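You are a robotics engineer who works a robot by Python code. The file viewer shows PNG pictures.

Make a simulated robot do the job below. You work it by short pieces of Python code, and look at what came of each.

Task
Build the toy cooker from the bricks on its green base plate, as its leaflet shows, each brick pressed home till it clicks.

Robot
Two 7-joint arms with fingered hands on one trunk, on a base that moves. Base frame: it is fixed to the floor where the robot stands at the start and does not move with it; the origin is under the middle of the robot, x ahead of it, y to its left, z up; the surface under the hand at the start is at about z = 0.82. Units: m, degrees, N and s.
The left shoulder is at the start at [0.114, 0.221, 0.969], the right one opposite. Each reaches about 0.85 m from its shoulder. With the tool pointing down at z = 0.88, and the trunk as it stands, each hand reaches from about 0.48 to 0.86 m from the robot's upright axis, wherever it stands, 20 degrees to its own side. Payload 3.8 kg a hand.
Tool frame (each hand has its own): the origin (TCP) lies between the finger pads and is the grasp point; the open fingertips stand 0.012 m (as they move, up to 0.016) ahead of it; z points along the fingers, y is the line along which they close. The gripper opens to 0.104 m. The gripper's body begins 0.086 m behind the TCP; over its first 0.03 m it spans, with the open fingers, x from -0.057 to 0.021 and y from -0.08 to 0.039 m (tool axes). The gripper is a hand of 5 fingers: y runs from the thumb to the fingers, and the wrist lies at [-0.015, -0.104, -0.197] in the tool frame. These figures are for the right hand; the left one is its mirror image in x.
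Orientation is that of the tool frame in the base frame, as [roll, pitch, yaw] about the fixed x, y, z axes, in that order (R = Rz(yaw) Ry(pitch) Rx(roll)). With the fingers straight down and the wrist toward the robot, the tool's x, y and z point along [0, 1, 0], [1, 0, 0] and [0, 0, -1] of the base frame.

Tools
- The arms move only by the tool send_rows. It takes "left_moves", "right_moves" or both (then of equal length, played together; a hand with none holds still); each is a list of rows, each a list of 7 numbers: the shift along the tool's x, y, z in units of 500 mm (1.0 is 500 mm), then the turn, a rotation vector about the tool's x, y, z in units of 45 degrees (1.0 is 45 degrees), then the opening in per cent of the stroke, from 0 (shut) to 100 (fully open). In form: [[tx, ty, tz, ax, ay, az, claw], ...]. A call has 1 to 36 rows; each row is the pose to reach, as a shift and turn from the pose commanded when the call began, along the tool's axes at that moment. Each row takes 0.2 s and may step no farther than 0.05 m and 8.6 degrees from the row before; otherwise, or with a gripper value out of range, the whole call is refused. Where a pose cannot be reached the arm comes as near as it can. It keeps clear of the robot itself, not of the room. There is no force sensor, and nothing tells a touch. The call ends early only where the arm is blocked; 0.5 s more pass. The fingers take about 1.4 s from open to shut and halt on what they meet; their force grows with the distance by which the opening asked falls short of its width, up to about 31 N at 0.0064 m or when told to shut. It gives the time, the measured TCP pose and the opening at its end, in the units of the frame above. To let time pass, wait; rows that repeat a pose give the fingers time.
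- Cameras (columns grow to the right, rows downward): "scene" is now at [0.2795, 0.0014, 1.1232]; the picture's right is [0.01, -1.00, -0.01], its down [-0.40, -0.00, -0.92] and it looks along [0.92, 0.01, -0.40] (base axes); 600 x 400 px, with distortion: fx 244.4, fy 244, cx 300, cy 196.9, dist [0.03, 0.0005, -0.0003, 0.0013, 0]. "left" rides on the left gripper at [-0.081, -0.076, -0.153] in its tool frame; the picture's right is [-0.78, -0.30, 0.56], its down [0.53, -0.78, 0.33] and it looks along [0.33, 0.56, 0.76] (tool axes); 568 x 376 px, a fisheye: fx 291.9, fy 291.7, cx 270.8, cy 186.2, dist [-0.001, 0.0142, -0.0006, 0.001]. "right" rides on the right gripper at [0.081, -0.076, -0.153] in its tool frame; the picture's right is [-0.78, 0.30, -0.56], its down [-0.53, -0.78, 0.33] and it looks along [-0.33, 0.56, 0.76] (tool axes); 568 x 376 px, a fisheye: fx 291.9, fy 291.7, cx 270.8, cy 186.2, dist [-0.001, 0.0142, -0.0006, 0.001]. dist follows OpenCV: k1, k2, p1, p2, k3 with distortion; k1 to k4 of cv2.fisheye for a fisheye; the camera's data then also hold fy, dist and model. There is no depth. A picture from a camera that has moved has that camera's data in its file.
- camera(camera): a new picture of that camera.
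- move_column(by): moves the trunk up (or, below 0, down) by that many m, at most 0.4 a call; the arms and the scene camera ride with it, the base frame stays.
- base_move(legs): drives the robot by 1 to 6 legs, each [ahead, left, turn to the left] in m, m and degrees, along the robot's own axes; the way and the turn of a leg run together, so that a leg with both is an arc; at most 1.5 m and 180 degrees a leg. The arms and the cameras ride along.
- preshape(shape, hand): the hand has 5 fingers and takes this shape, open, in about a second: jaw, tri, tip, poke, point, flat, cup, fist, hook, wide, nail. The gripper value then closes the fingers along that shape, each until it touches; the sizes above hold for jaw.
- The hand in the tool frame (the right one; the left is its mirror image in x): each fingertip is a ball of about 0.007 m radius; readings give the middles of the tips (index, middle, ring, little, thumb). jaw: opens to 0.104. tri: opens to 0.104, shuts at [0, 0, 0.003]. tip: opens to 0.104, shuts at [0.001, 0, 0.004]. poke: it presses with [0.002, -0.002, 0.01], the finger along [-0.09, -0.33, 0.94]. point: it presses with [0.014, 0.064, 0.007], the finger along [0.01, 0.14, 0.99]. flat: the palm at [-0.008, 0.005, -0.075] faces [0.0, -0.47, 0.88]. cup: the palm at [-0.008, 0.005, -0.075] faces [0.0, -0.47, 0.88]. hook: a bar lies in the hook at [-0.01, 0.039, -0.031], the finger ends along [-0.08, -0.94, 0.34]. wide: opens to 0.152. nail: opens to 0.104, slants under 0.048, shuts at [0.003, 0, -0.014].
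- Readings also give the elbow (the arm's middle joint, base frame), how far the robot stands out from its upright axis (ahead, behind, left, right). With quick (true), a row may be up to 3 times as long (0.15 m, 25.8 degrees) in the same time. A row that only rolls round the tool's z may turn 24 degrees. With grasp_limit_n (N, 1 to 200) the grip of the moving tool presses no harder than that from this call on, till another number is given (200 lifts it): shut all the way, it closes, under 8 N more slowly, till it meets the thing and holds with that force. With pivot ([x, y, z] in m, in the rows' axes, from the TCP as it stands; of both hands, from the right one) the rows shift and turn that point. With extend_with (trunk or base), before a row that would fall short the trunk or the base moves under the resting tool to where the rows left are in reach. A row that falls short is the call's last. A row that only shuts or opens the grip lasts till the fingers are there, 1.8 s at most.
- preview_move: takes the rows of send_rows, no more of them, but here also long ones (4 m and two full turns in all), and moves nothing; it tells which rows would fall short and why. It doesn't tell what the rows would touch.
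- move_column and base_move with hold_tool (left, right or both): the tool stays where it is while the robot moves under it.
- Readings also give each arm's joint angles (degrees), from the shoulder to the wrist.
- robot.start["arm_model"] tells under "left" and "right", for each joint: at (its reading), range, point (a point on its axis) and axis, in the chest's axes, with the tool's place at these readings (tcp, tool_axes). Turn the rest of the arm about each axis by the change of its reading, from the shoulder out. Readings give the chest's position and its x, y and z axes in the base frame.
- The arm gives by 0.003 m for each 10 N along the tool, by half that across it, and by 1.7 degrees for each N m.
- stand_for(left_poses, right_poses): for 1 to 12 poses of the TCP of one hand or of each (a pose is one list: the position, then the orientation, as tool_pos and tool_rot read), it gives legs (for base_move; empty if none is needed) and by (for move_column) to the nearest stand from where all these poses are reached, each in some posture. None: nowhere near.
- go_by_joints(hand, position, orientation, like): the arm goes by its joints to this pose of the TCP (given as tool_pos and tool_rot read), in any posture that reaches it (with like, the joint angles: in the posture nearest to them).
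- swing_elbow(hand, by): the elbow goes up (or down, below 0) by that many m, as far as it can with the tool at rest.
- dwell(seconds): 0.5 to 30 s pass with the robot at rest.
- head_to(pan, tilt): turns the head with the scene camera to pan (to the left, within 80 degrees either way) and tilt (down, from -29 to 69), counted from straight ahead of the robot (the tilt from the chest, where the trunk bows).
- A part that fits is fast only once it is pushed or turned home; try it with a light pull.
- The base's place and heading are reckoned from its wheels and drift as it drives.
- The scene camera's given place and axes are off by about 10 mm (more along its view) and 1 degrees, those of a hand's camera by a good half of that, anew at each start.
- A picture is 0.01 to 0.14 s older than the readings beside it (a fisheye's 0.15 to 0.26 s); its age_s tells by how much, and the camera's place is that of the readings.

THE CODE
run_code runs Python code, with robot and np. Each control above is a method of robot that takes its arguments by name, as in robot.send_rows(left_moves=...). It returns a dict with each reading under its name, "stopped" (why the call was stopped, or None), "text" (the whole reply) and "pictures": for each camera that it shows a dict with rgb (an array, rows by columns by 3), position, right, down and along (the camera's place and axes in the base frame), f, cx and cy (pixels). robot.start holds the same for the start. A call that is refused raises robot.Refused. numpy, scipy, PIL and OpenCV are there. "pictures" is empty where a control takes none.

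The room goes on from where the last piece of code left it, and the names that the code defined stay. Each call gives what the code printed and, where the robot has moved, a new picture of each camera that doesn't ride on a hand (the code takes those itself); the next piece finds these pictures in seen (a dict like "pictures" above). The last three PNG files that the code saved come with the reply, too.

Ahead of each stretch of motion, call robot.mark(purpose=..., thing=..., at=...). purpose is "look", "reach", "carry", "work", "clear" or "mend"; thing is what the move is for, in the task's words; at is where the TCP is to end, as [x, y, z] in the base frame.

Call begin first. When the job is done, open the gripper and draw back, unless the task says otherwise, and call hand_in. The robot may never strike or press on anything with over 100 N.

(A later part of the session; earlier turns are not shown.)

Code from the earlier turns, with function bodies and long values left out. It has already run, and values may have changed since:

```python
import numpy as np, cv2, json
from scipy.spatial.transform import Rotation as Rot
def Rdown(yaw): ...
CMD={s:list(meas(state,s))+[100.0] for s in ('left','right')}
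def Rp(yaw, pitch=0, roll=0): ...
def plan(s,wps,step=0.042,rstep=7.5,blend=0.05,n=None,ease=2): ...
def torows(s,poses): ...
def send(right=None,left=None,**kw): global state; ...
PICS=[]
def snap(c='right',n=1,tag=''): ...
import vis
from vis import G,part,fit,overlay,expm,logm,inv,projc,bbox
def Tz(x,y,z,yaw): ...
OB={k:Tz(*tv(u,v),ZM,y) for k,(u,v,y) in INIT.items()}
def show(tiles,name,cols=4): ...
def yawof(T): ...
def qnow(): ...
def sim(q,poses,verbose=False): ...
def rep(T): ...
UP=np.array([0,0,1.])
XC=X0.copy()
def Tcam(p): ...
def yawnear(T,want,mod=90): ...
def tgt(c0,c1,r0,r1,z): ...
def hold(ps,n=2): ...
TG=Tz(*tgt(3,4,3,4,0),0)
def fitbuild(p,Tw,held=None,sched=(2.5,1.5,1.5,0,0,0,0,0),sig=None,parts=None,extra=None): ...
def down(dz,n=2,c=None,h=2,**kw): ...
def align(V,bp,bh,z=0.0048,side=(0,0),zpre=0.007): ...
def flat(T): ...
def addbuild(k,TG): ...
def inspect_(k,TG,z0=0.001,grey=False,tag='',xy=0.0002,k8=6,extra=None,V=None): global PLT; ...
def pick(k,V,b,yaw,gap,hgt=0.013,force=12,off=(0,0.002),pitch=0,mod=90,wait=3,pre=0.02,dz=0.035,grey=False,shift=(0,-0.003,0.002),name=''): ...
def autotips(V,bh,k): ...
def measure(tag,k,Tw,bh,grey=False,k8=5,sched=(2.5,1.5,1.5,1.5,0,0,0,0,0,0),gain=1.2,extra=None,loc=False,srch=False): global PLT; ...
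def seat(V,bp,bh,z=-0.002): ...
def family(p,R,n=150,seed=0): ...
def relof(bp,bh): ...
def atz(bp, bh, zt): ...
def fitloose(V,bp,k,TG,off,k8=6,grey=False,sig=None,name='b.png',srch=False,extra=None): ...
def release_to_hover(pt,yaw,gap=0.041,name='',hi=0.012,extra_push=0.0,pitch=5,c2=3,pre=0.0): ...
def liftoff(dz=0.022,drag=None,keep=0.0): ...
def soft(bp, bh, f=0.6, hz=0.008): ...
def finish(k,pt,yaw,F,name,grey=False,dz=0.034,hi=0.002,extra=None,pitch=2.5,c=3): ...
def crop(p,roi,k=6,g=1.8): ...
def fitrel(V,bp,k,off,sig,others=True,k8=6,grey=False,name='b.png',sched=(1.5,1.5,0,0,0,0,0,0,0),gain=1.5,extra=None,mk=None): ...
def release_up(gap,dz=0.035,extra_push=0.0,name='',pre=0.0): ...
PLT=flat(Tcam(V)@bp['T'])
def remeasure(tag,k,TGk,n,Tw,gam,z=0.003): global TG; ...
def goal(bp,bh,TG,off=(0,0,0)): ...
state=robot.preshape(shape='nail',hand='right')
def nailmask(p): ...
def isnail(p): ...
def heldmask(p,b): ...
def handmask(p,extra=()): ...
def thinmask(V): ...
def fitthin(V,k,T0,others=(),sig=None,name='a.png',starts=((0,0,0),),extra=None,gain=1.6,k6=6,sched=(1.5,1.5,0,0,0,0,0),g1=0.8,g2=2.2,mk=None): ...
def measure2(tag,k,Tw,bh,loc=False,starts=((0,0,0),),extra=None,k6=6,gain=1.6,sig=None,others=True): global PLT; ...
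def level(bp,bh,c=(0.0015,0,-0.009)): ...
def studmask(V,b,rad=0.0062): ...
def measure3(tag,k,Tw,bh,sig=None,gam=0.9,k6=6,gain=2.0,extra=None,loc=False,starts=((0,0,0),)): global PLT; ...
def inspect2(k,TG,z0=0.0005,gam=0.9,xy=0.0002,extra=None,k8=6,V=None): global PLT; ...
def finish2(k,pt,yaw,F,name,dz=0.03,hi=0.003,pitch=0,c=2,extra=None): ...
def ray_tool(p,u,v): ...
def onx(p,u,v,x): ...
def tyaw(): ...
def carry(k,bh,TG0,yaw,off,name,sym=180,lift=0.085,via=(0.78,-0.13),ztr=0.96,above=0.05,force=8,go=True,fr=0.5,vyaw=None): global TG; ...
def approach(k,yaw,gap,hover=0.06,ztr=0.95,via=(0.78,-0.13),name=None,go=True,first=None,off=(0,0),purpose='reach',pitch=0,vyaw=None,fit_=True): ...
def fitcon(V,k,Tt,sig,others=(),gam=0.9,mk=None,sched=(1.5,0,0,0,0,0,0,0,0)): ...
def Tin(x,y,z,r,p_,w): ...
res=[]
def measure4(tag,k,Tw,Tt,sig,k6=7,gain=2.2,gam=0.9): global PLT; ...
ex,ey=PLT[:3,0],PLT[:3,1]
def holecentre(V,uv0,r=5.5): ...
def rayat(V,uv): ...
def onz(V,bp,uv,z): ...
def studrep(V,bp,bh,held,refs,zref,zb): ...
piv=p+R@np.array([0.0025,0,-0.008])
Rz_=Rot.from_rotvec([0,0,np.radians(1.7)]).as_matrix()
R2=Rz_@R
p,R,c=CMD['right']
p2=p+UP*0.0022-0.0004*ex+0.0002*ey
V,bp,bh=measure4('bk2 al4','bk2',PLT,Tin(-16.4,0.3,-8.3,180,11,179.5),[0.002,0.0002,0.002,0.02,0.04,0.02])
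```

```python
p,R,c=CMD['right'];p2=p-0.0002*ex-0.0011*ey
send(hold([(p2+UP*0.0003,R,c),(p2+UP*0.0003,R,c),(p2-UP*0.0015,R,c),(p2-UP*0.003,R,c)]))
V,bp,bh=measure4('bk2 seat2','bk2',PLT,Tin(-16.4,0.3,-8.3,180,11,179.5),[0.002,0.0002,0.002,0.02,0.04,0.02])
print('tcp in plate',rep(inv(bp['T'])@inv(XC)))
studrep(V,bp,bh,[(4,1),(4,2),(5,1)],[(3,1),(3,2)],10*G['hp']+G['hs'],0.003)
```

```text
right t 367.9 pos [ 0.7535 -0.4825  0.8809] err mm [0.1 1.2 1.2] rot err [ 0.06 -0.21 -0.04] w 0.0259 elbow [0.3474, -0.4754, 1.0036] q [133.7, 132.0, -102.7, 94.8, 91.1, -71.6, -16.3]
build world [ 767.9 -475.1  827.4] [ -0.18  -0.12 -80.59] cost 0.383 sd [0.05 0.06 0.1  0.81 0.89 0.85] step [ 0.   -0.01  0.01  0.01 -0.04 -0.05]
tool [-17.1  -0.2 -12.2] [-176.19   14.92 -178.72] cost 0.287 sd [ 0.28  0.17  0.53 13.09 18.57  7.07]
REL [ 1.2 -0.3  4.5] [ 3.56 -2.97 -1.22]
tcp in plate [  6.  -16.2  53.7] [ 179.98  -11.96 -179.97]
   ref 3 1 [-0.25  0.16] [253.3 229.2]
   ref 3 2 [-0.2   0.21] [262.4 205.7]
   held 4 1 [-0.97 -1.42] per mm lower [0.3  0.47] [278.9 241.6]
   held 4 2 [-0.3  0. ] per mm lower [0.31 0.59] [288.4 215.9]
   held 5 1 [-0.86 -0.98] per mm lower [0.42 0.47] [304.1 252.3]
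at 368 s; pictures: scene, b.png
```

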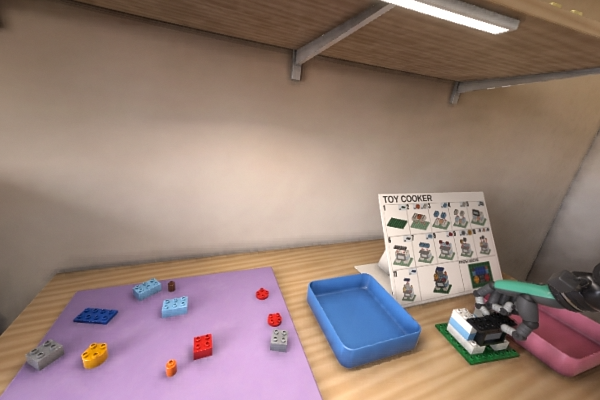

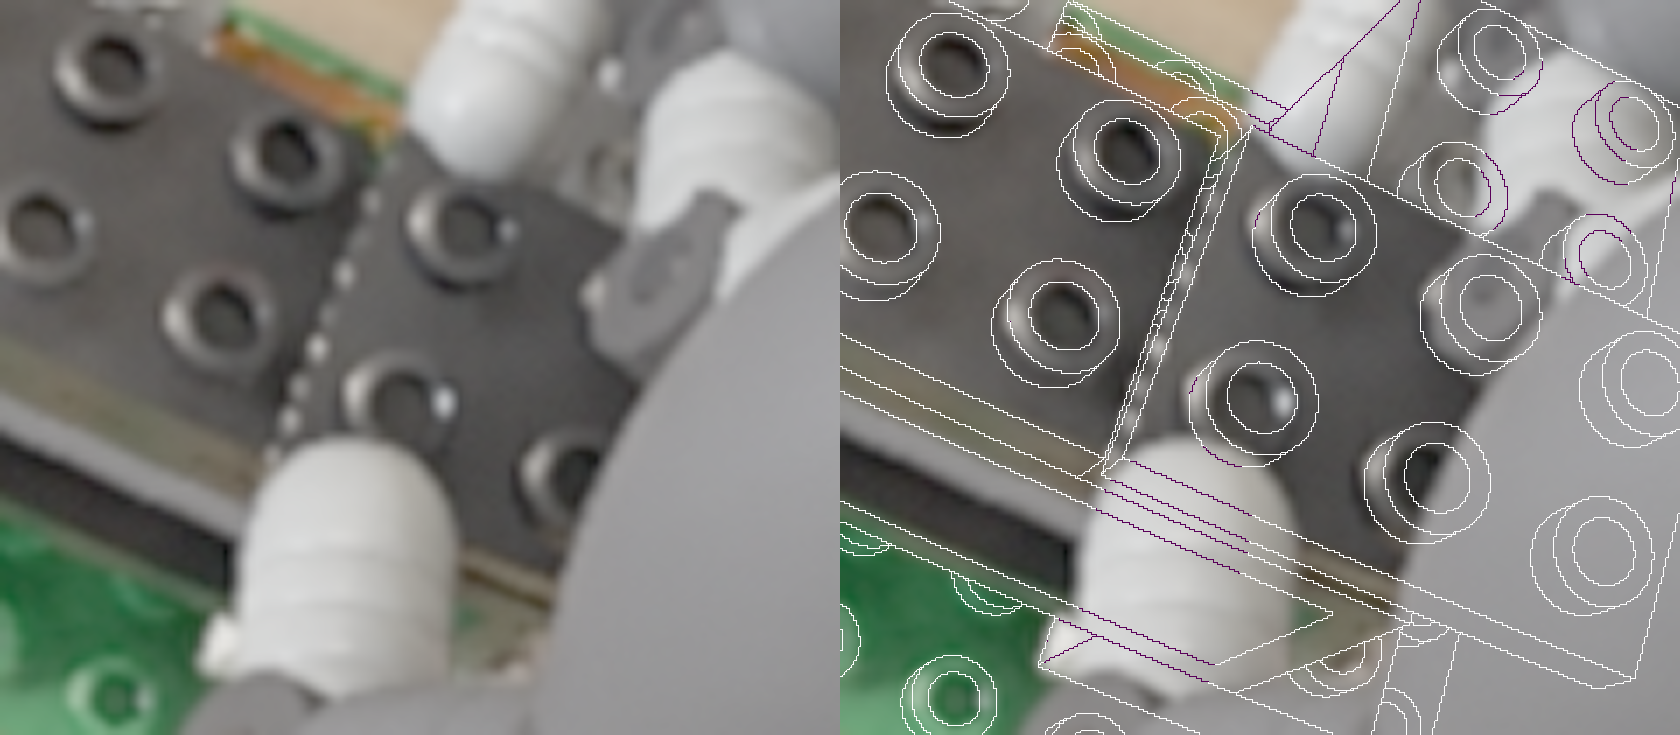

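```python
down(0.0025,n=2,h=1)
V=snap(n=2,tag='bk2 pushed');bp,_,_=fitbuild(V,PLT,bh,sched=(2.5,1.5,1.5,0,0,0,0,0));PLT=flat(Tcam(V)@bp['T']);print('tcp in plate',rep(inv(bp['T'])@inv(XC)))
studrep(V,bp,bh,[(4,1),(4,2),(5,1)],[(3,1),(3,2)],10*G['hp']+G['hs'],0.001)
show([crop(V,[225,185,335,285],7,2.2)],'a.png',1)
```

```text
right t 368.6 pos [ 0.7542 -0.4827  0.8802] err mm [0.8 1.  3. ] rot err [ 0.06 -0.21 -0.04] w 0.0262 elbow [0.3468, -0.4732, 1.0042] q [133.7, 132.1, -103.0, 94.7, 91.1, -71.4, -16.4]
build world [ 768.6 -474.5  827.1] [  0.05  -0.28 -80.54] cost 0.404 sd [0.05 0.06 0.1  0.85 0.93 0.88] step [ 0.   -0.01  0.01  0.09 -0.13 -0.14]
tcp in plate [  5.9 -16.1  52.7] [-179.95  -12.01 -180.  ]
   ref 3 1 [-0.27  0.26] [253.9 228.7]
   ref 3 2 [-0.17  0.16] [263.1 205.3]
   held 4 1 [-0.81 -0.55] per mm lower [0.3  0.47] [278.9 241.1]
   held 4 2 [-0.29  0.67] per mm lower [0.3  0.59] [288.1 215.8]
   held 5 1 [-0.49 -0.15] per mm lower [0.42 0.47] [304.2 251.9]
at 369 s; pictures: scene, a.png
```

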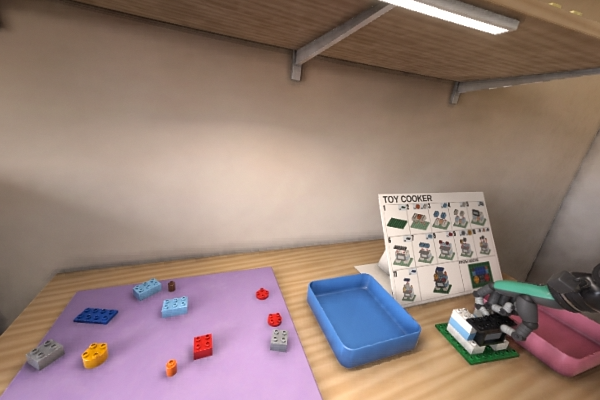

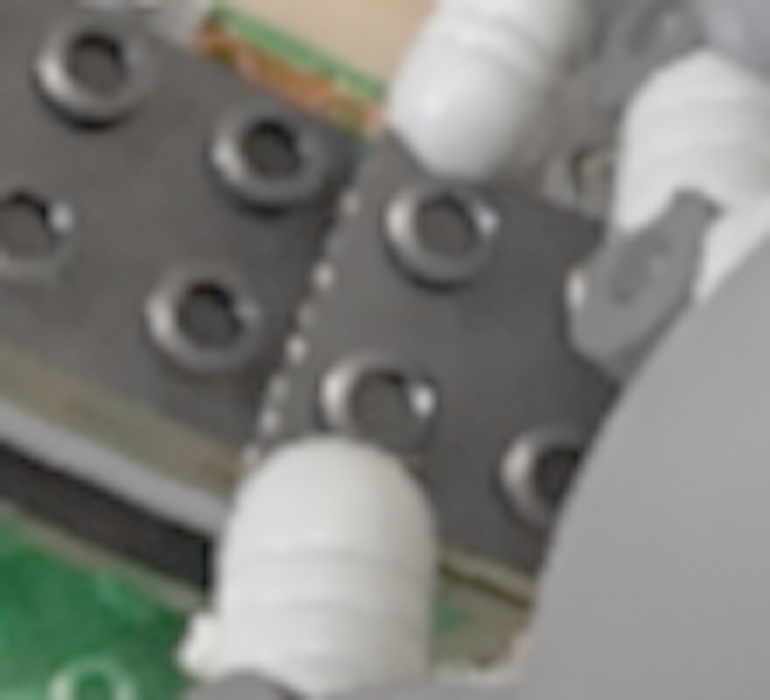

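```python
pt=tgt(4,6,1,2,10)+np.array([0.003,0.001,0])
release_to_hover(pt,0,name='the second black 2x3 plate',gap=0.041,pitch=0,hi=0.01,c2=2)
V,bp,b=inspect2('bk2',TG,z0=0.0015,xy=0.0005);print(state['right_fingertips'])
```

```text
right t 372.5 pos [ 0.7598 -0.5021  0.8973] err mm [ 1.6  1.5 -1. ] rot err [-0.07 -0.21 -0.06] w 0.0088 elbow [0.3423, -0.4772, 1.0164] q [130.3, 131.9, -99.3, 99.6, 82.3, -69.7, -15.4]
build world [ 768.4 -475.2  828.7] [ -0.01  -0.21 -80.68] cost 0.376 sd [0.04 0.05 0.09 0.76 0.82 0.65] step [-0.    0.   -0.    0.13 -0.1  -0.01]
REL bk2 [ 0.9 -0.   3.7] [ 4.09 -3.05  0.53] cost 0.287 sd [0.17 0.2  0.39 7.96 6.26 2.8 ] tool [ 2.1 -1.5  9.7] [-176.09    3.17  179.52]
corner gaps mm [([0.0, -32.0], 1.3), ([0.0, -0.0], 3.6), ([48.0, -32.0], 3.9), ([48.0, -0.0], 6.2)]
[[0.0036, 0.009, -0.0126], [-0.0085, -0.0046, -0.0481], [-0.0249, -0.0066, -0.0546], [-0.0373, -0.0076, -0.0618], [0.002, -0.0147, -0.0137]]
at 373 s; pictures: scene, b.png
```

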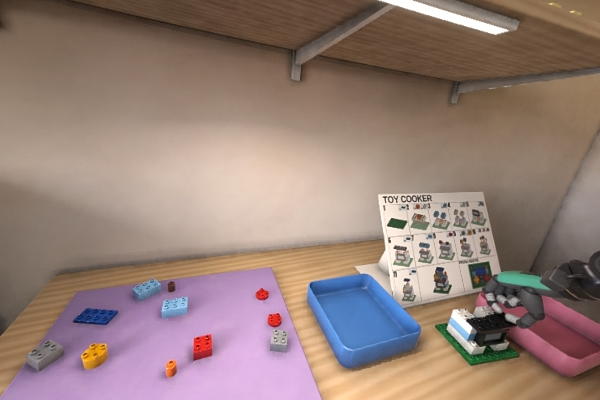

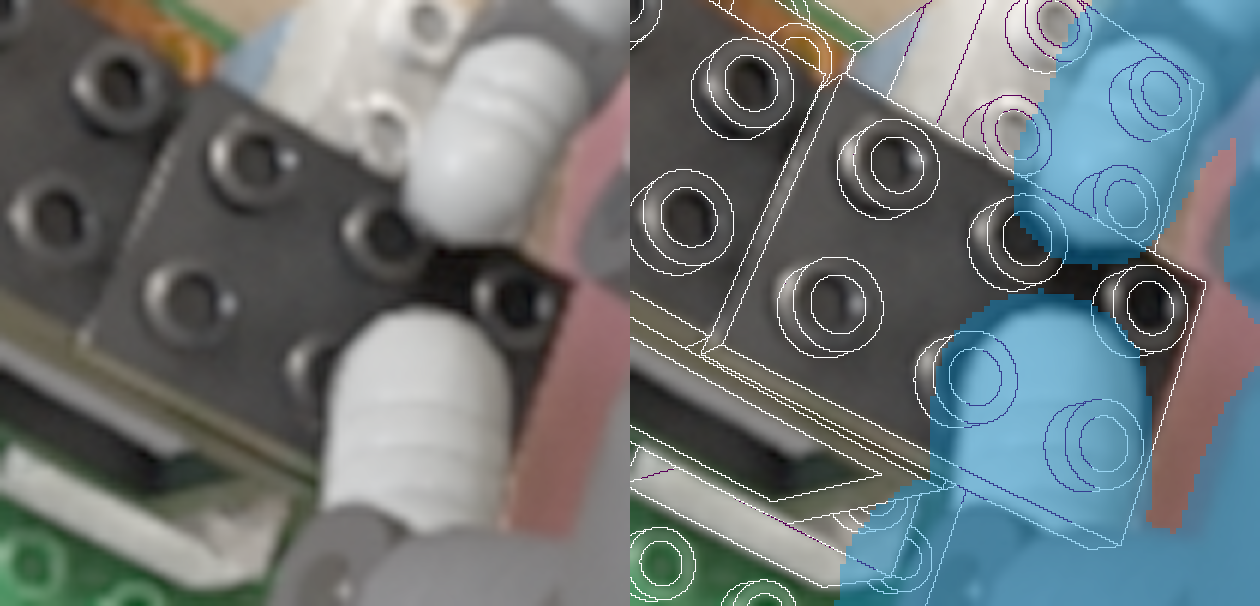

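```python
V,bp,b=finish2('bk2',pt,0,46,'the second black 2x3 plate',dz=0.04,hi=0.004)
studrep(V,bp,dict(T=bp['T']@TG),[(4,1),(4,2),(5,1),(5,2)],[(3,1),(3,2),(2,1),(2,2)],10*G['hp']+G['hs'],0.0)
```

```text
right t 374.5 pos [ 0.7605 -0.5041  0.885 ] err mm [2.5 0.2 8.9] rot err [ 0.05 -0.9   0.08] w 0.004 elbow [0.3387, -0.4752, 1.0134] q [130.2, 132.6, -101.5, 99.2, 82.3, -66.9, -16.3]
press: tcp over nominal contact mm [ 2.5  0.2 -4.9] [[0.0044, 0.0059, -0.0168], [-0.0081, -0.0028, -0.0497], [0.0034, -0.0057, -0.0185]]
right t 376.3 pos [ 0.7604 -0.5055  0.9249] err mm [-0.1 -1.4 -0.1] rot err [-0.08 -0.11  0.08] w 0.0022 elbow [0.3502, -0.4762, 1.0241] q [128.4, 129.8, -94.4, 98.9, 84.1, -72.9, -14.5]
build world [ 767.9 -474.5  827.6] [ -0.15  -0.21 -80.6 ] cost 0.374 sd [0.05 0.06 0.12 0.99 1.   0.75] step [ 0.01 -0.01  0.01  0.11 -0.26 -0.09]
REL bk2 [ 0.1 -0.1 -0.3] [-1.59 -0.28  0.06] cost 0.175 sd [0.13 0.16 0.31 6.   8.09 3.32] tool [ 4.6 -3.5 40.8] [178.22   0.49 179.97]
corner gaps mm [([0.0, -32.0], 0.0), ([0.0, -0.0], -0.9), ([48.0, -32.0], 0.2), ([48.0, -0.0], -0.6)]
   ref 3 1 [-0.13  0.07] [195.1 232.7]
   ref 3 2 [0.01 0.21] [205.1 212.4]
   ref 2 1 [-0.19  0.27] [173.9 219.8]
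   ref 2 2 [-0.2   0.54] [184.8 199.4]
   held 4 1 [-0.16  0.03] per mm lower [0.29 0.37] [215.7 244.6]
   held 4 2 [0.21 0.95] per mm lower [0.3  0.46] [225.4 223.6]
   held 5 1 [-0.04  0.06] per mm lower [0.39 0.37] [235.8 255.7]
   held 5 2 [0.18 0.78] per mm lower [0.39 0.46] [244.3 234.9]
at 376 s; pictures: scene, b.png
```

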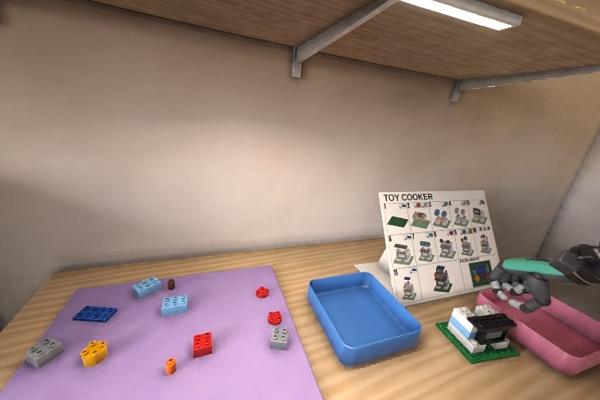

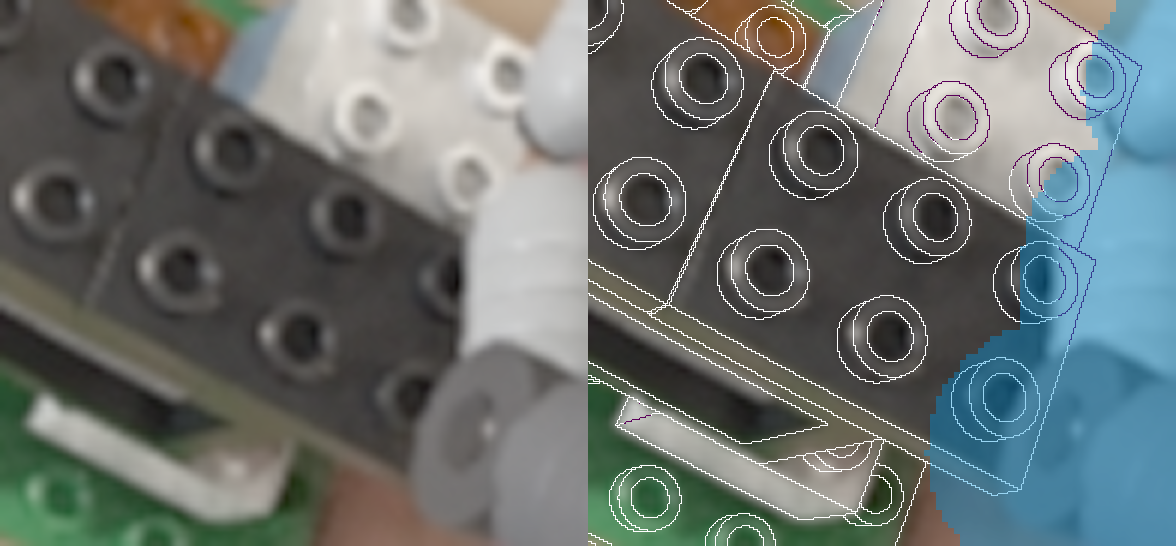

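```python
addbuild('bk2',TG);PLT[2,3]=0.8277;CONT=0.0075
robot.mark(purpose='reach',thing='third light-blue 2x3 brick',at=[float(OB['lb3'][0,3]),float(OB['lb3'][1,3]),0.851])
state=robot.preshape(shape='tri',hand='right');CMD['right'][2]=100.0
V,b=approach('lb3',yawnear(OB['lb3'],16,90),0.05,name='third light-blue 2x3 brick',off=(-0.008,0.0015),hover=0.058,via=(0.79,-0.16),ztr=0.96,pitch=-4.5)
```

```text
23 bad 0 minelbow 1.028 margin 17 end elbow [ 0.657 -0.16   1.136] q [ 109   26 -103   79   69  -69   71]
every row is in reach
right t 382.0 pos [0.8291 0.194  0.8912] err mm [0.6 1.1 0.7] rot err [-0.03  0.1   0.1 ] w 0.0508 elbow [0.6571, -0.1589, 1.1351] q [108.4, 25.3, -102.6, 78.0, 68.1, -69.1, 70.3]
lb3 world [823.3 201.4 832.7] [ -0.08   0.27 105.99] tool [ 7.7  3.1 57.9] [175.13  -0.27   0.29] cost 0.272 step 0.01
at 382 s; pictures: scene, a.png
```

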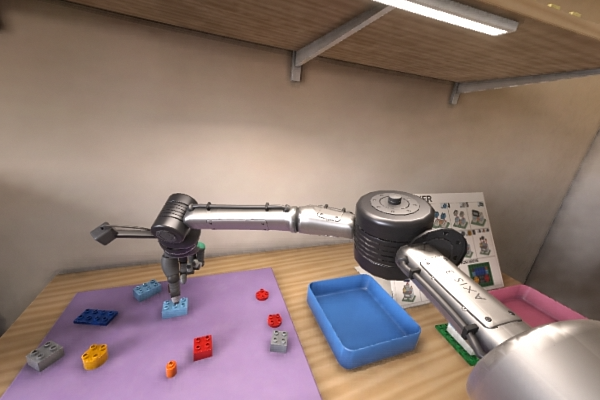

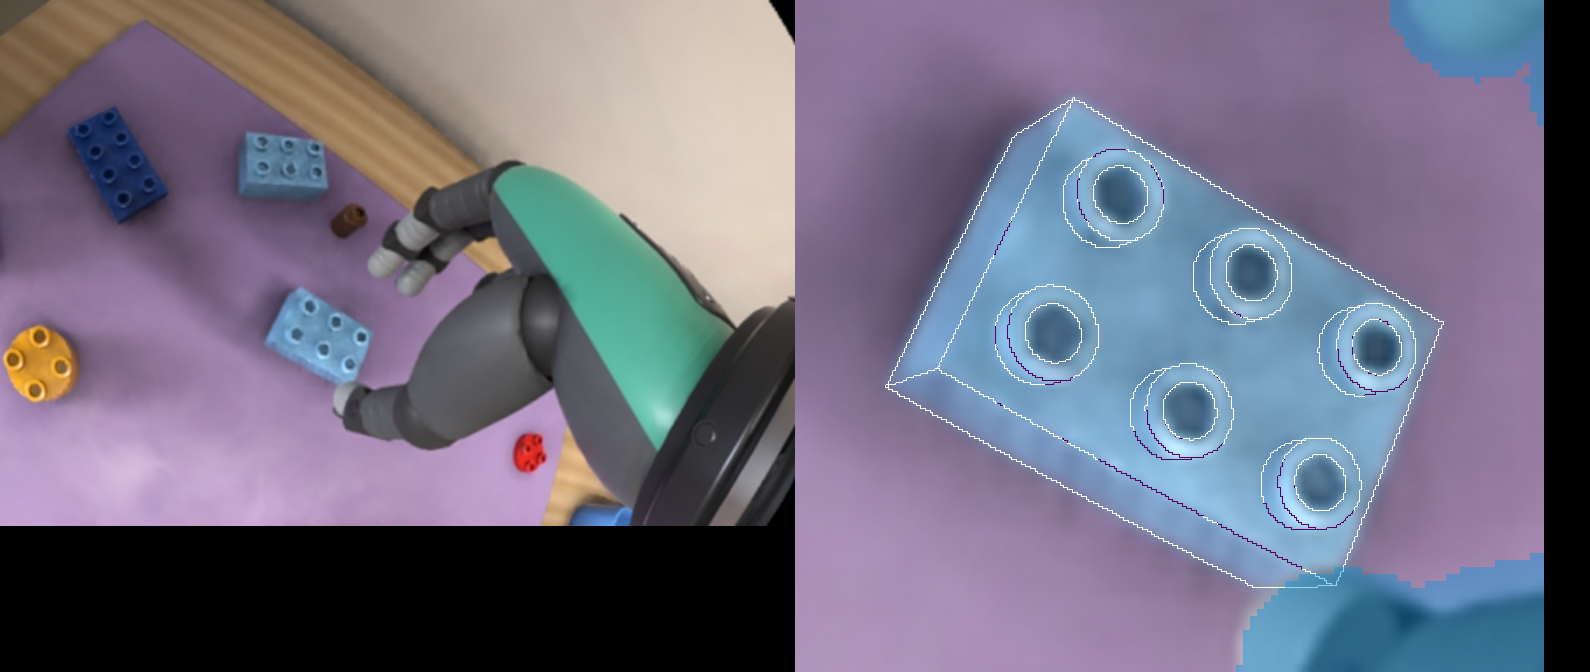

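```python
Vl,bh=pick('lb3',V,b,16,0.042,hgt=0.0185,force=8,off=(-0.008,0.001),pitch=-4.5,grey=False,mod=90,name='third light-blue 2x3 brick',shift=(0,0,-0.001))
```

```text
grasp at [0.8281 0.1925 0.851 ] 15.8
right t 384.9 pos [0.8305 0.1934 0.8514] err mm [2.4 0.9 0.4] rot err [-0.03  0.1  -0.14] w 0.027 elbow [0.6558, -0.1541, 1.1213] q [107.1, 25.0, -105.9, 78.1, 66.5, -65.8, 73.3]
[[0.0096, 0.0186, 0.0041], [-0.0081, 0.0202, 0.004], [0.0002, -0.0234, 0.0027]]
right t 386.5 pos [0.8286 0.193  0.8859] err mm [ 0.5  0.5 -0.1] rot err [-0.15  0.17 -0.14] w 0.0272 elbow [0.6567, -0.1579, 1.1314] q [109.6, 25.7, -103.5, 78.8, 68.6, -69.1, 71.2]
[[0.0096, 0.0186, 0.0041], [-0.0081, 0.0202, 0.004], [0.0002, -0.0234, 0.0027]]
held lb3 tool [ 8.6 -1.1 18.1] [177.28  -0.19  -1.87] cost 0.351 sd [0.12 0.2  0.25 6.27 3.82 2.53] step [-0.01 -0.   -0.02  0.25  0.02  0.01]
at 387 s; pictures: scene, a.png
```

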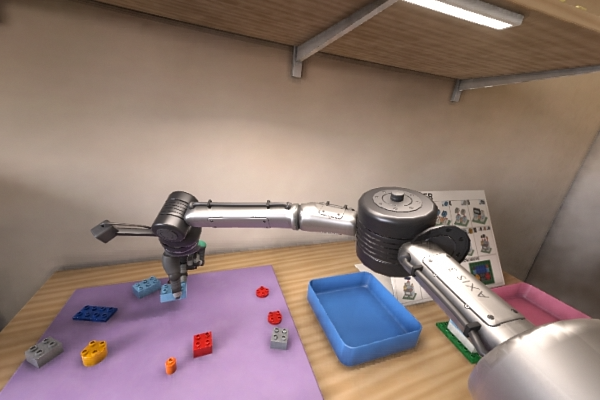

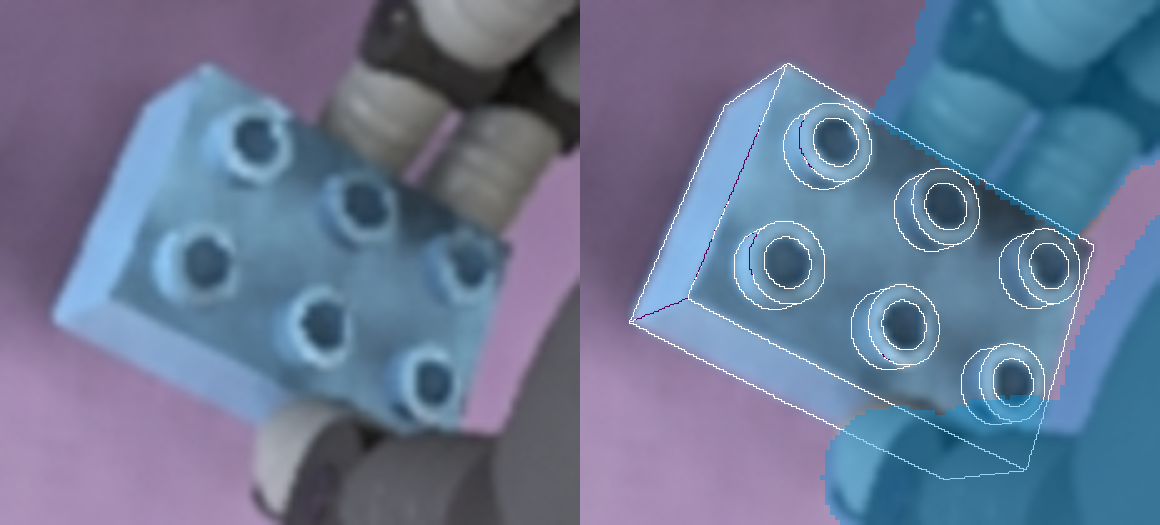

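```python
TG0=Tz(*tgt(4,6,3,4,9),0);BT=np.array([-0.00035,0.0008,0]);G['gam']=1.0
carry('lb3',bh,TG0,yawof(PLT)+90,off=(0,0.002,0.015),name='third light-blue 2x3 brick',sym=180,fr=0.5,via=(0.78,-0.18),lift=0.055,ztr=0.975,above=0.025,force=8)
V,bp,bh=measure('lb3 over',"lb3",PLT,bh,grey=False,loc=True)
```

```text
23 bad 0 minelbow 1.034 margin 16 end elbow [ 0.386 -0.483  1.034] q [130 123 -99  93  82 -73 -11]
every row is in reach
right t 391.4 pos [ 0.7924 -0.5043  0.9183] err mm [-0.3 -0.8  0. ] rot err [-0.09 -0.04  0.07] w 0.0273 elbow [0.3857, -0.4814, 1.0374] q [129.5, 122.5, -98.6, 92.2, 81.8, -72.4, -11.4]
build world [ 768.1 -474.6  828.9] [  0.05  -0.3  -80.6 ] cost 0.347 sd [0.05 0.04 0.11 0.73 0.92 0.58] step [ 0.    0.    0.    0.03 -0.03 -0.01]
held lb3 tool [ 8.2 -0.5 18.5] [176.64  -0.87  -0.68] cost 0.393 sd [0.11 0.19 0.26 5.95 4.07 2.58] step [-0.01 -0.   -0.   -0.1   0.29 -0.13]
REL (plate axes) [ 1.1  2.5 13.9] [ 0.51 -0.55 -1.03]
at 391 s; pictures: scene, b.png
```

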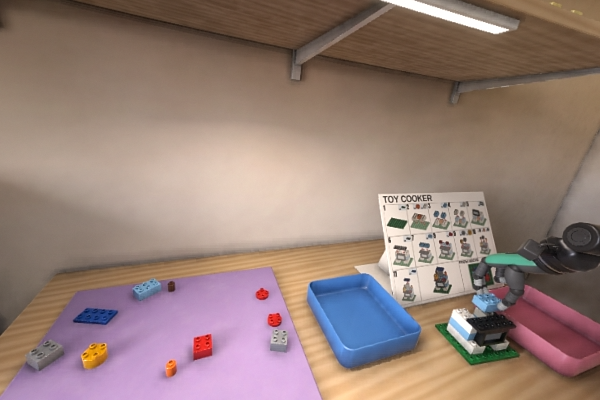

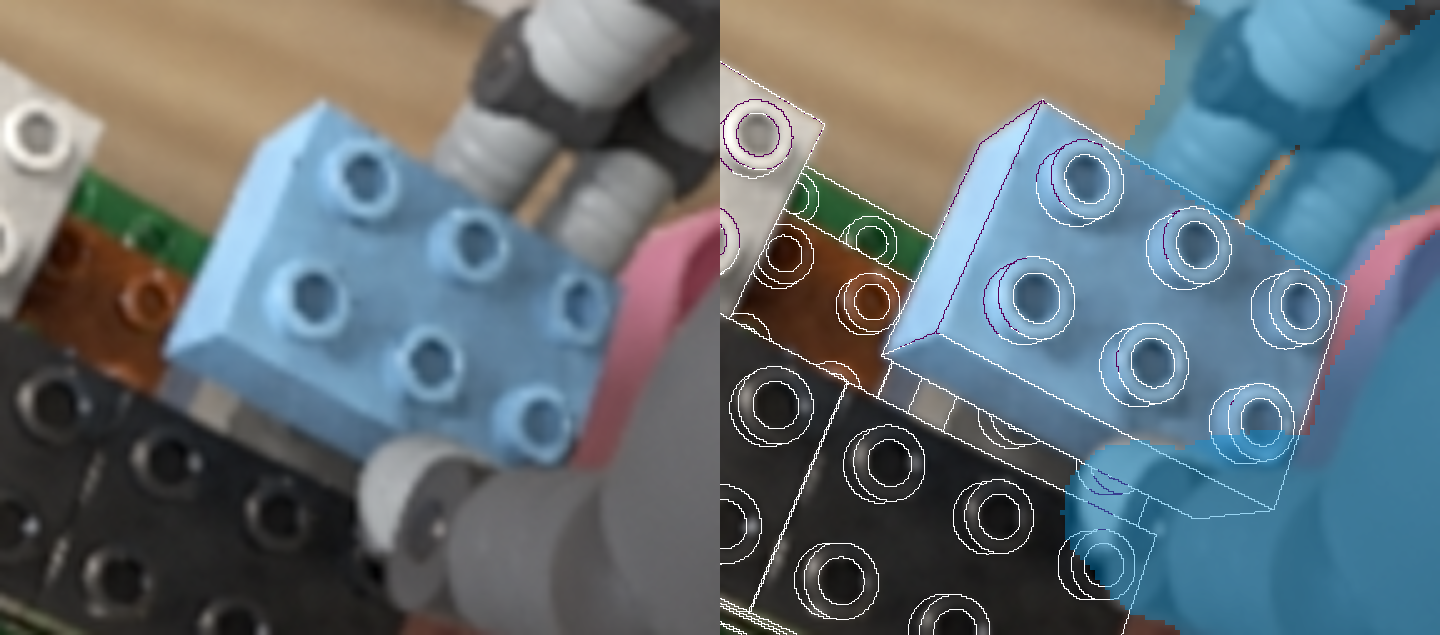

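```python
Tw=align(V,bp,bh,z=0.0042,zpre=0.0047,side=(0,0.0012))
V,bp,bh=measure('lb3 al',"lb3",Tw,bh)
```

```text
right t 392.6 pos [ 0.7919 -0.5029  0.9101] err mm [0.6 0.4 1.6] rot err [-0.01 -0.15 -0.05] w 0.027 elbow [0.387, -0.4808, 1.034] q [129.5, 122.6, -99.8, 91.6, 83.0, -71.7, -12.8]
build world [ 766.8 -475.1  828. ] [ -0.14  -0.21 -80.62] cost 0.365 sd [0.05 0.04 0.11 0.73 0.93 0.59] step [ 0.   -0.    0.    0.01 -0.06 -0.07]
held lb3 tool [ 8.  -0.7 18.5] [176.94  -0.97  -0.93] cost 0.446 sd [0.12 0.19 0.28 5.98 4.46 2.74] step [ 0.   -0.01 -0.01 -0.25 -0.11  0.14]
REL (plate axes) [0.  0.8 5.5] [-0.02 -0.12  0.15]
at 393 s; pictures: scene, b.png
```

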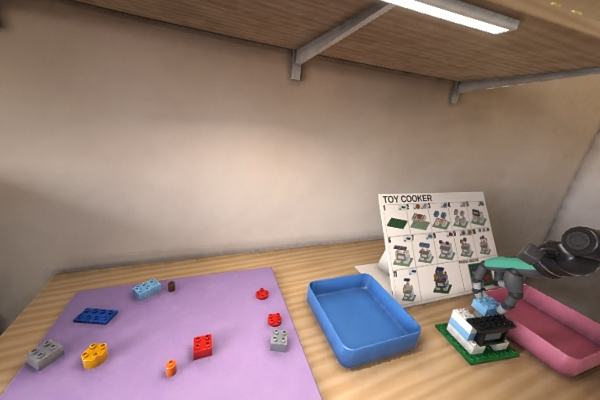

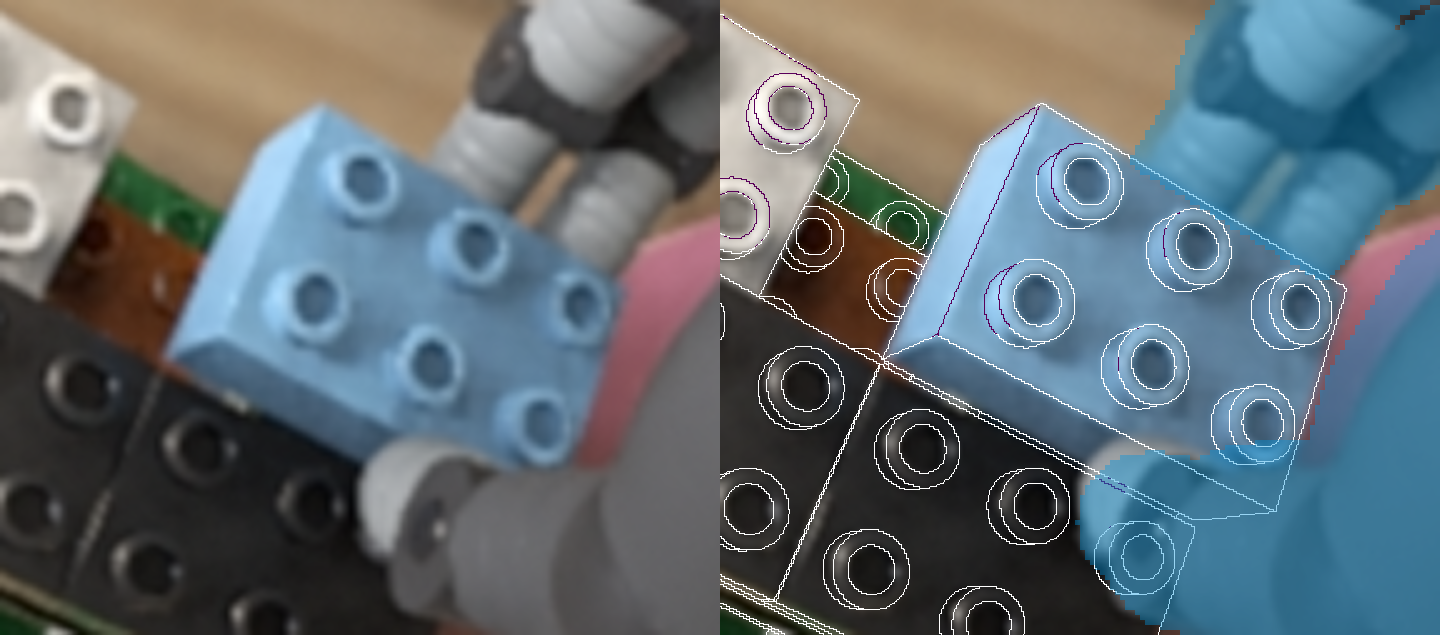

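```python
BT=np.array([-0.00035,0.001,0])
robot.mark(purpose='work',thing='press the third light-blue 2x3 brick onto its studs',at=[float(x) for x in goal(bp,bh,TG)[:3,3]])
Tw=seat(V,bp,bh,z=-0.001)
V,bp,bh=measure('lb3 seat',"lb3",Tw,bh);print(state['right_fingertips'])
```

```text
right t 394.1 pos [ 0.7915 -0.5032  0.9048] err mm [0.1 0.4 2.8] rot err [-0.24 -0.17  0.1 ] w 0.0269 elbow [0.389, -0.4818, 1.0372] q [129.3, 122.8, -100.4, 91.7, 83.0, -70.9, -12.9]
build world [ 769.2 -474.6  828.2] [ -0.09  -0.35 -80.55] cost 0.357 sd [0.05 0.04 0.1  0.73 0.87 0.57] step [ 0.    0.    0.   -0.01 -0.06  0.03]
held lb3 tool [ 7.6 -1.  17.6] [176.9   -1.33  -0.92] cost 0.408 sd [0.11 0.2  0.27 6.23 4.32 2.6 ] step [ 0.   -0.   -0.    0.08  0.12 -0.03]
REL (plate axes) [0.3 0.1 2.6] [ 0.18 -0.46  0.01]
[[0.008, 0.019, 0.0037], [-0.0095, 0.0195, 0.0033], [-0.0252, -0.0045, -0.0665], [-0.0368, -0.0053, -0.0708], [-0.0006, -0.0233, 0.0027]]
at 394 s; pictures: scene, b.png
```

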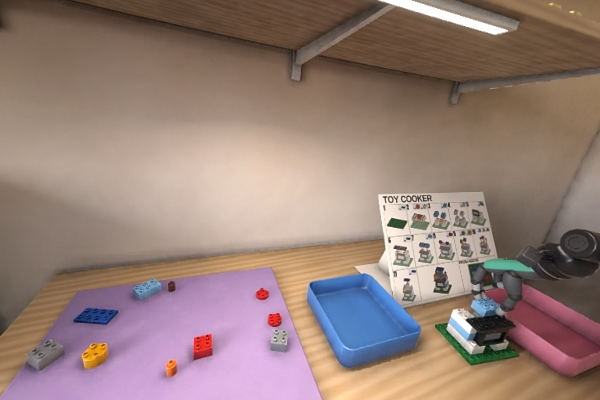

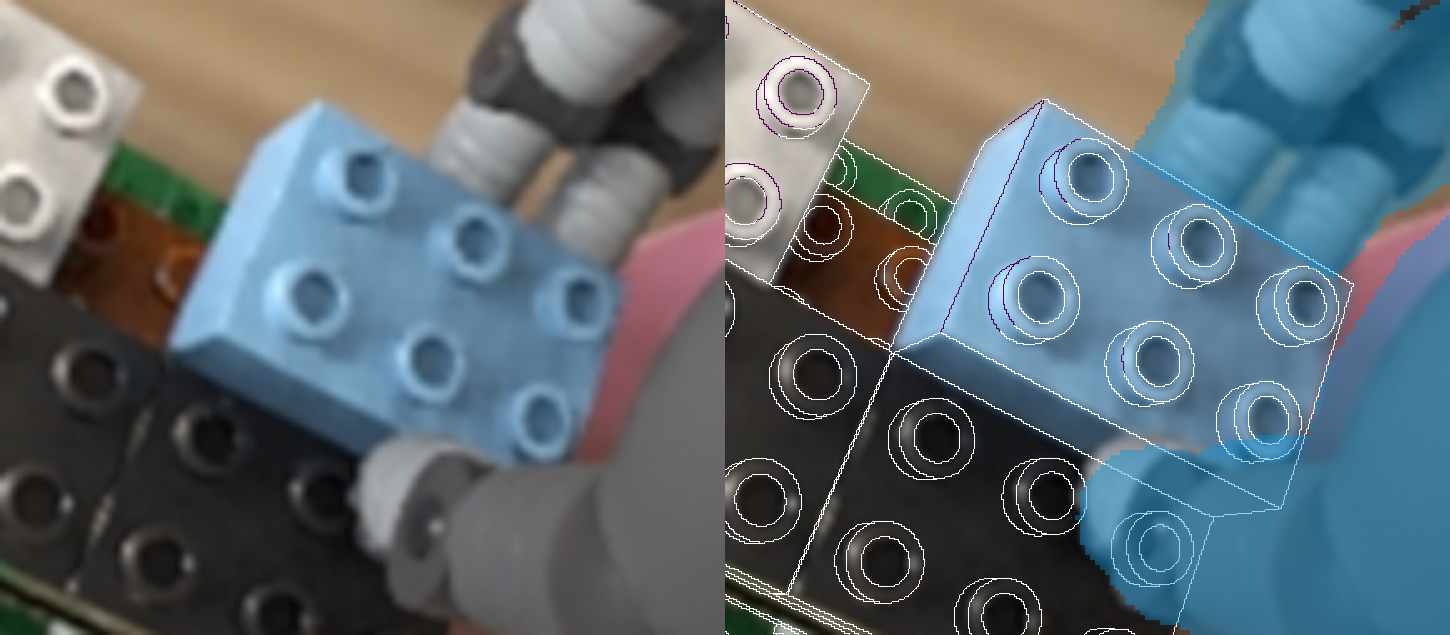

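```python
pt=tgt(5,6,3,4,12)+np.array([0,0.0003,0])
release_to_hover(pt,0,name='the third light-blue 2x3 brick',gap=0.038,pitch=4.5,pre=-0.0005)
V,bp,b=inspect_('lb3',TG,0.002,xy=0.0006)
```

```text
right t 397.8 pos [ 0.7912 -0.5025  0.9293] err mm [0.6 1.  0.6] rot err [-0.28 -0.15 -0.05] w 0.0057 elbow [0.3635, -0.4771, 1.0208] q [132.1, 127.6, -97.7, 96.1, 83.2, -68.6, -15.5]
build world [ 767.2 -474.3  827.4] [ -0.11  -0.12 -80.54] cost 0.363 sd [0.04 0.04 0.11 0.78 0.85 0.6 ] step [-0.   -0.    0.    0.03  0.01  0.04]
PLACED lb3 [-0.   0.4  3.8] [-0.03  0.28  0.15] cost 0.411 sd [0.12 0.21 0.32 5.75 4.72 2.38]
corner gaps mm [([48.0, 32.0], 4.0), ([48.0, 0.0], 4.0), ([0.0, 32.0], 3.7), ([0.0, 0.0], 3.7)]
at 398 s; pictures: scene, b.png
```

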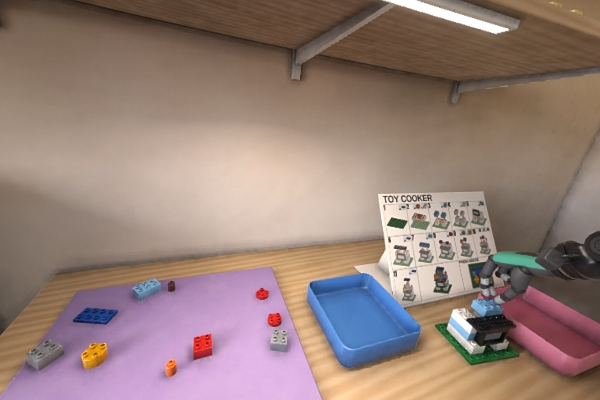

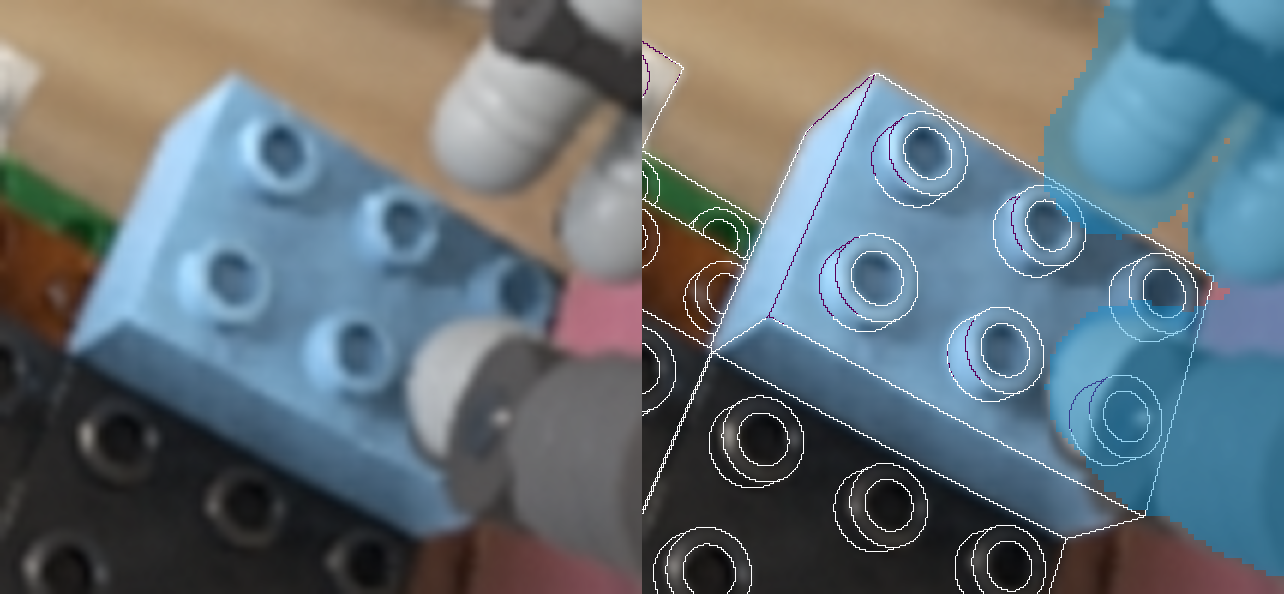

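```python
V,bp,b=finish('lb3',pt,0,45,'the third light-blue 2x3 brick',pitch=4.5,hi=0.003)
```

```text
right t 399.7 pos [ 0.7883 -0.5014  0.9182] err mm [-0.3  1.8 15.8] rot err [-0.26 -0.85 -0.05] w 0.0042 elbow [0.3602, -0.4789, 1.0184] q [131.7, 128.9, -99.5, 96.9, 83.1, -65.7, -15.8]
press: tcp over nominal contact mm [-0.3  1.8  2.3] [[0.0096, 0.0074, 0.0041], [-0.0078, 0.0084, 0.004], [-0.002, -0.0079, 0.0015]]
right t 401.4 pos [ 0.7887 -0.5009  0.9524] err mm [0.4 0.5 0.2] rot err [-0.02  0.1  -0.06] w 0.0048 elbow [0.3689, -0.4807, 1.029] q [130.7, 126.4, -93.6, 96.5, 84.3, -71.5, -14.1]
build world [ 768.1 -473.9  828. ] [ -0.08  -0.11 -80.46] cost 0.374 sd [0.06 0.05 0.15 1.01 1.09 0.73] step [ 0.01  0.    0.01  0.1  -0.24 -0.07]
PLACED lb3 [-0.1  0.1  0.5] [ 0.17 -0.16  0.04] cost 0.398 sd [0.12 0.15 0.31 6.12 5.37 2.64]
corner gaps mm [([48.0, 32.0], 0.4), ([48.0, 0.0], 0.5), ([0.0, 32.0], 0.5), ([0.0, 0.0], 0.6)]
at 401 s; pictures: scene, b.png
```

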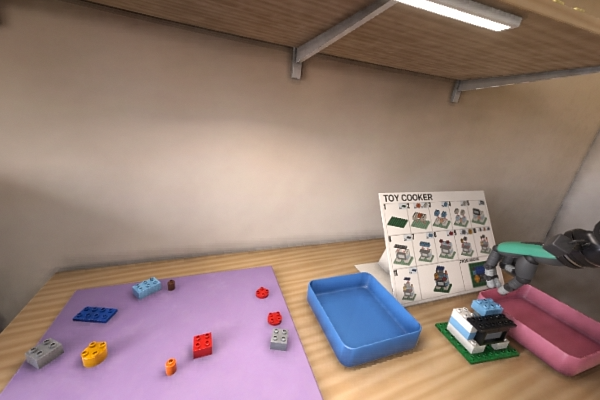

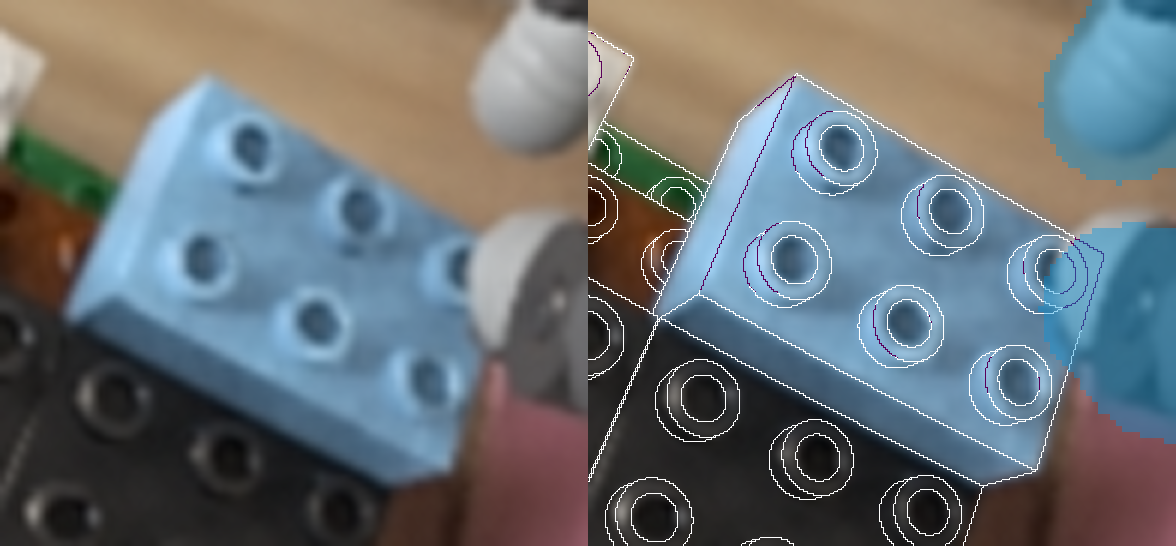

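```python
addbuild('lb3',TG);PLT[2,3]=0.8277
approach('lb4',yawnear(OB['lb4'],50,90),0.05,name='fourth light-blue 2x3 brick',off=(0.008,0.0015),hover=0.058,via=(0.80,-0.14),ztr=0.965,pitch=-4.5,go=False)
y=yawnear(OB['lb4'],50,90);pgx=OB['lb4'][:3,3]+Rdown(y)@np.r_[0.008,0.001,0]+0.0185*UP
ps=plan('right',[(np.r_[0.8,-0.14,0.97],Rdown(30),None),(pgx+0.08*UP,Rp(y,-4.5),None),(pgx,Rp(y,-4.5),None)]);print(sim(qnow(),ps)[1],robot.preview_move(right_moves=torows('right',ps))['text'].split('\n')[0])
```

```text
24 bad 0 minelbow 1.027 margin 20 end elbow [ 0.611 -0.035  1.105] q [102  -1 -98  26  96 -55   5]
every row is in reach
bad 0 minelbow 1.027 margin 20 end elbow [ 0.608 -0.031  1.086] q [ 99  -1 -99  24  95 -52   4] every row is in reach
at 401 s; pictures: scene
```

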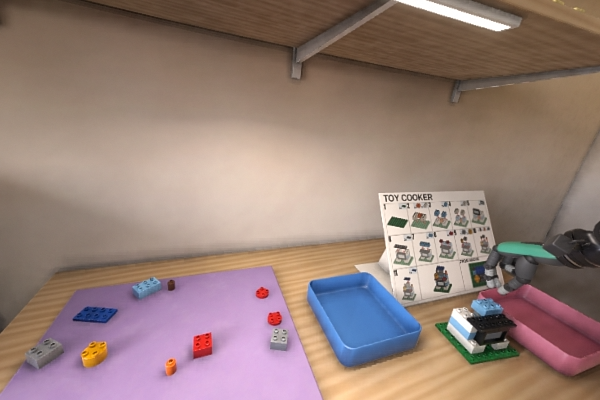

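```python
V,b=approach('lb4',yawnear(OB['lb4'],50,90),0.05,name='fourth light-blue 2x3 brick',off=(0.008,0.0015),hover=0.058,via=(0.80,-0.14),ztr=0.965,pitch=-4.5)
```

```text
24 bad 0 minelbow 1.027 margin 20 end elbow [ 0.611 -0.035  1.105] q [102  -1 -98  26  96 -55   5]
every row is in reach
right t 406.5 pos [0.8751 0.2896 0.8912] err mm [ 0.2 -0.2  0.7] rot err [-0.13 -0.15 -0.2 ] w 0.0503 elbow [0.6089, -0.0321, 1.102] q [101.7, -0.7, -95.6, 25.6, 92.6, -55.8, 4.8]
lb4 world [879.3 283.9 832.9] [  0.23  -0.42 -40.49] tool [-6.4  2.7 58. ] [-175.15    0.29 -179.84] cost 0.320 step 0.0
at 407 s; pictures: scene, a.png
```

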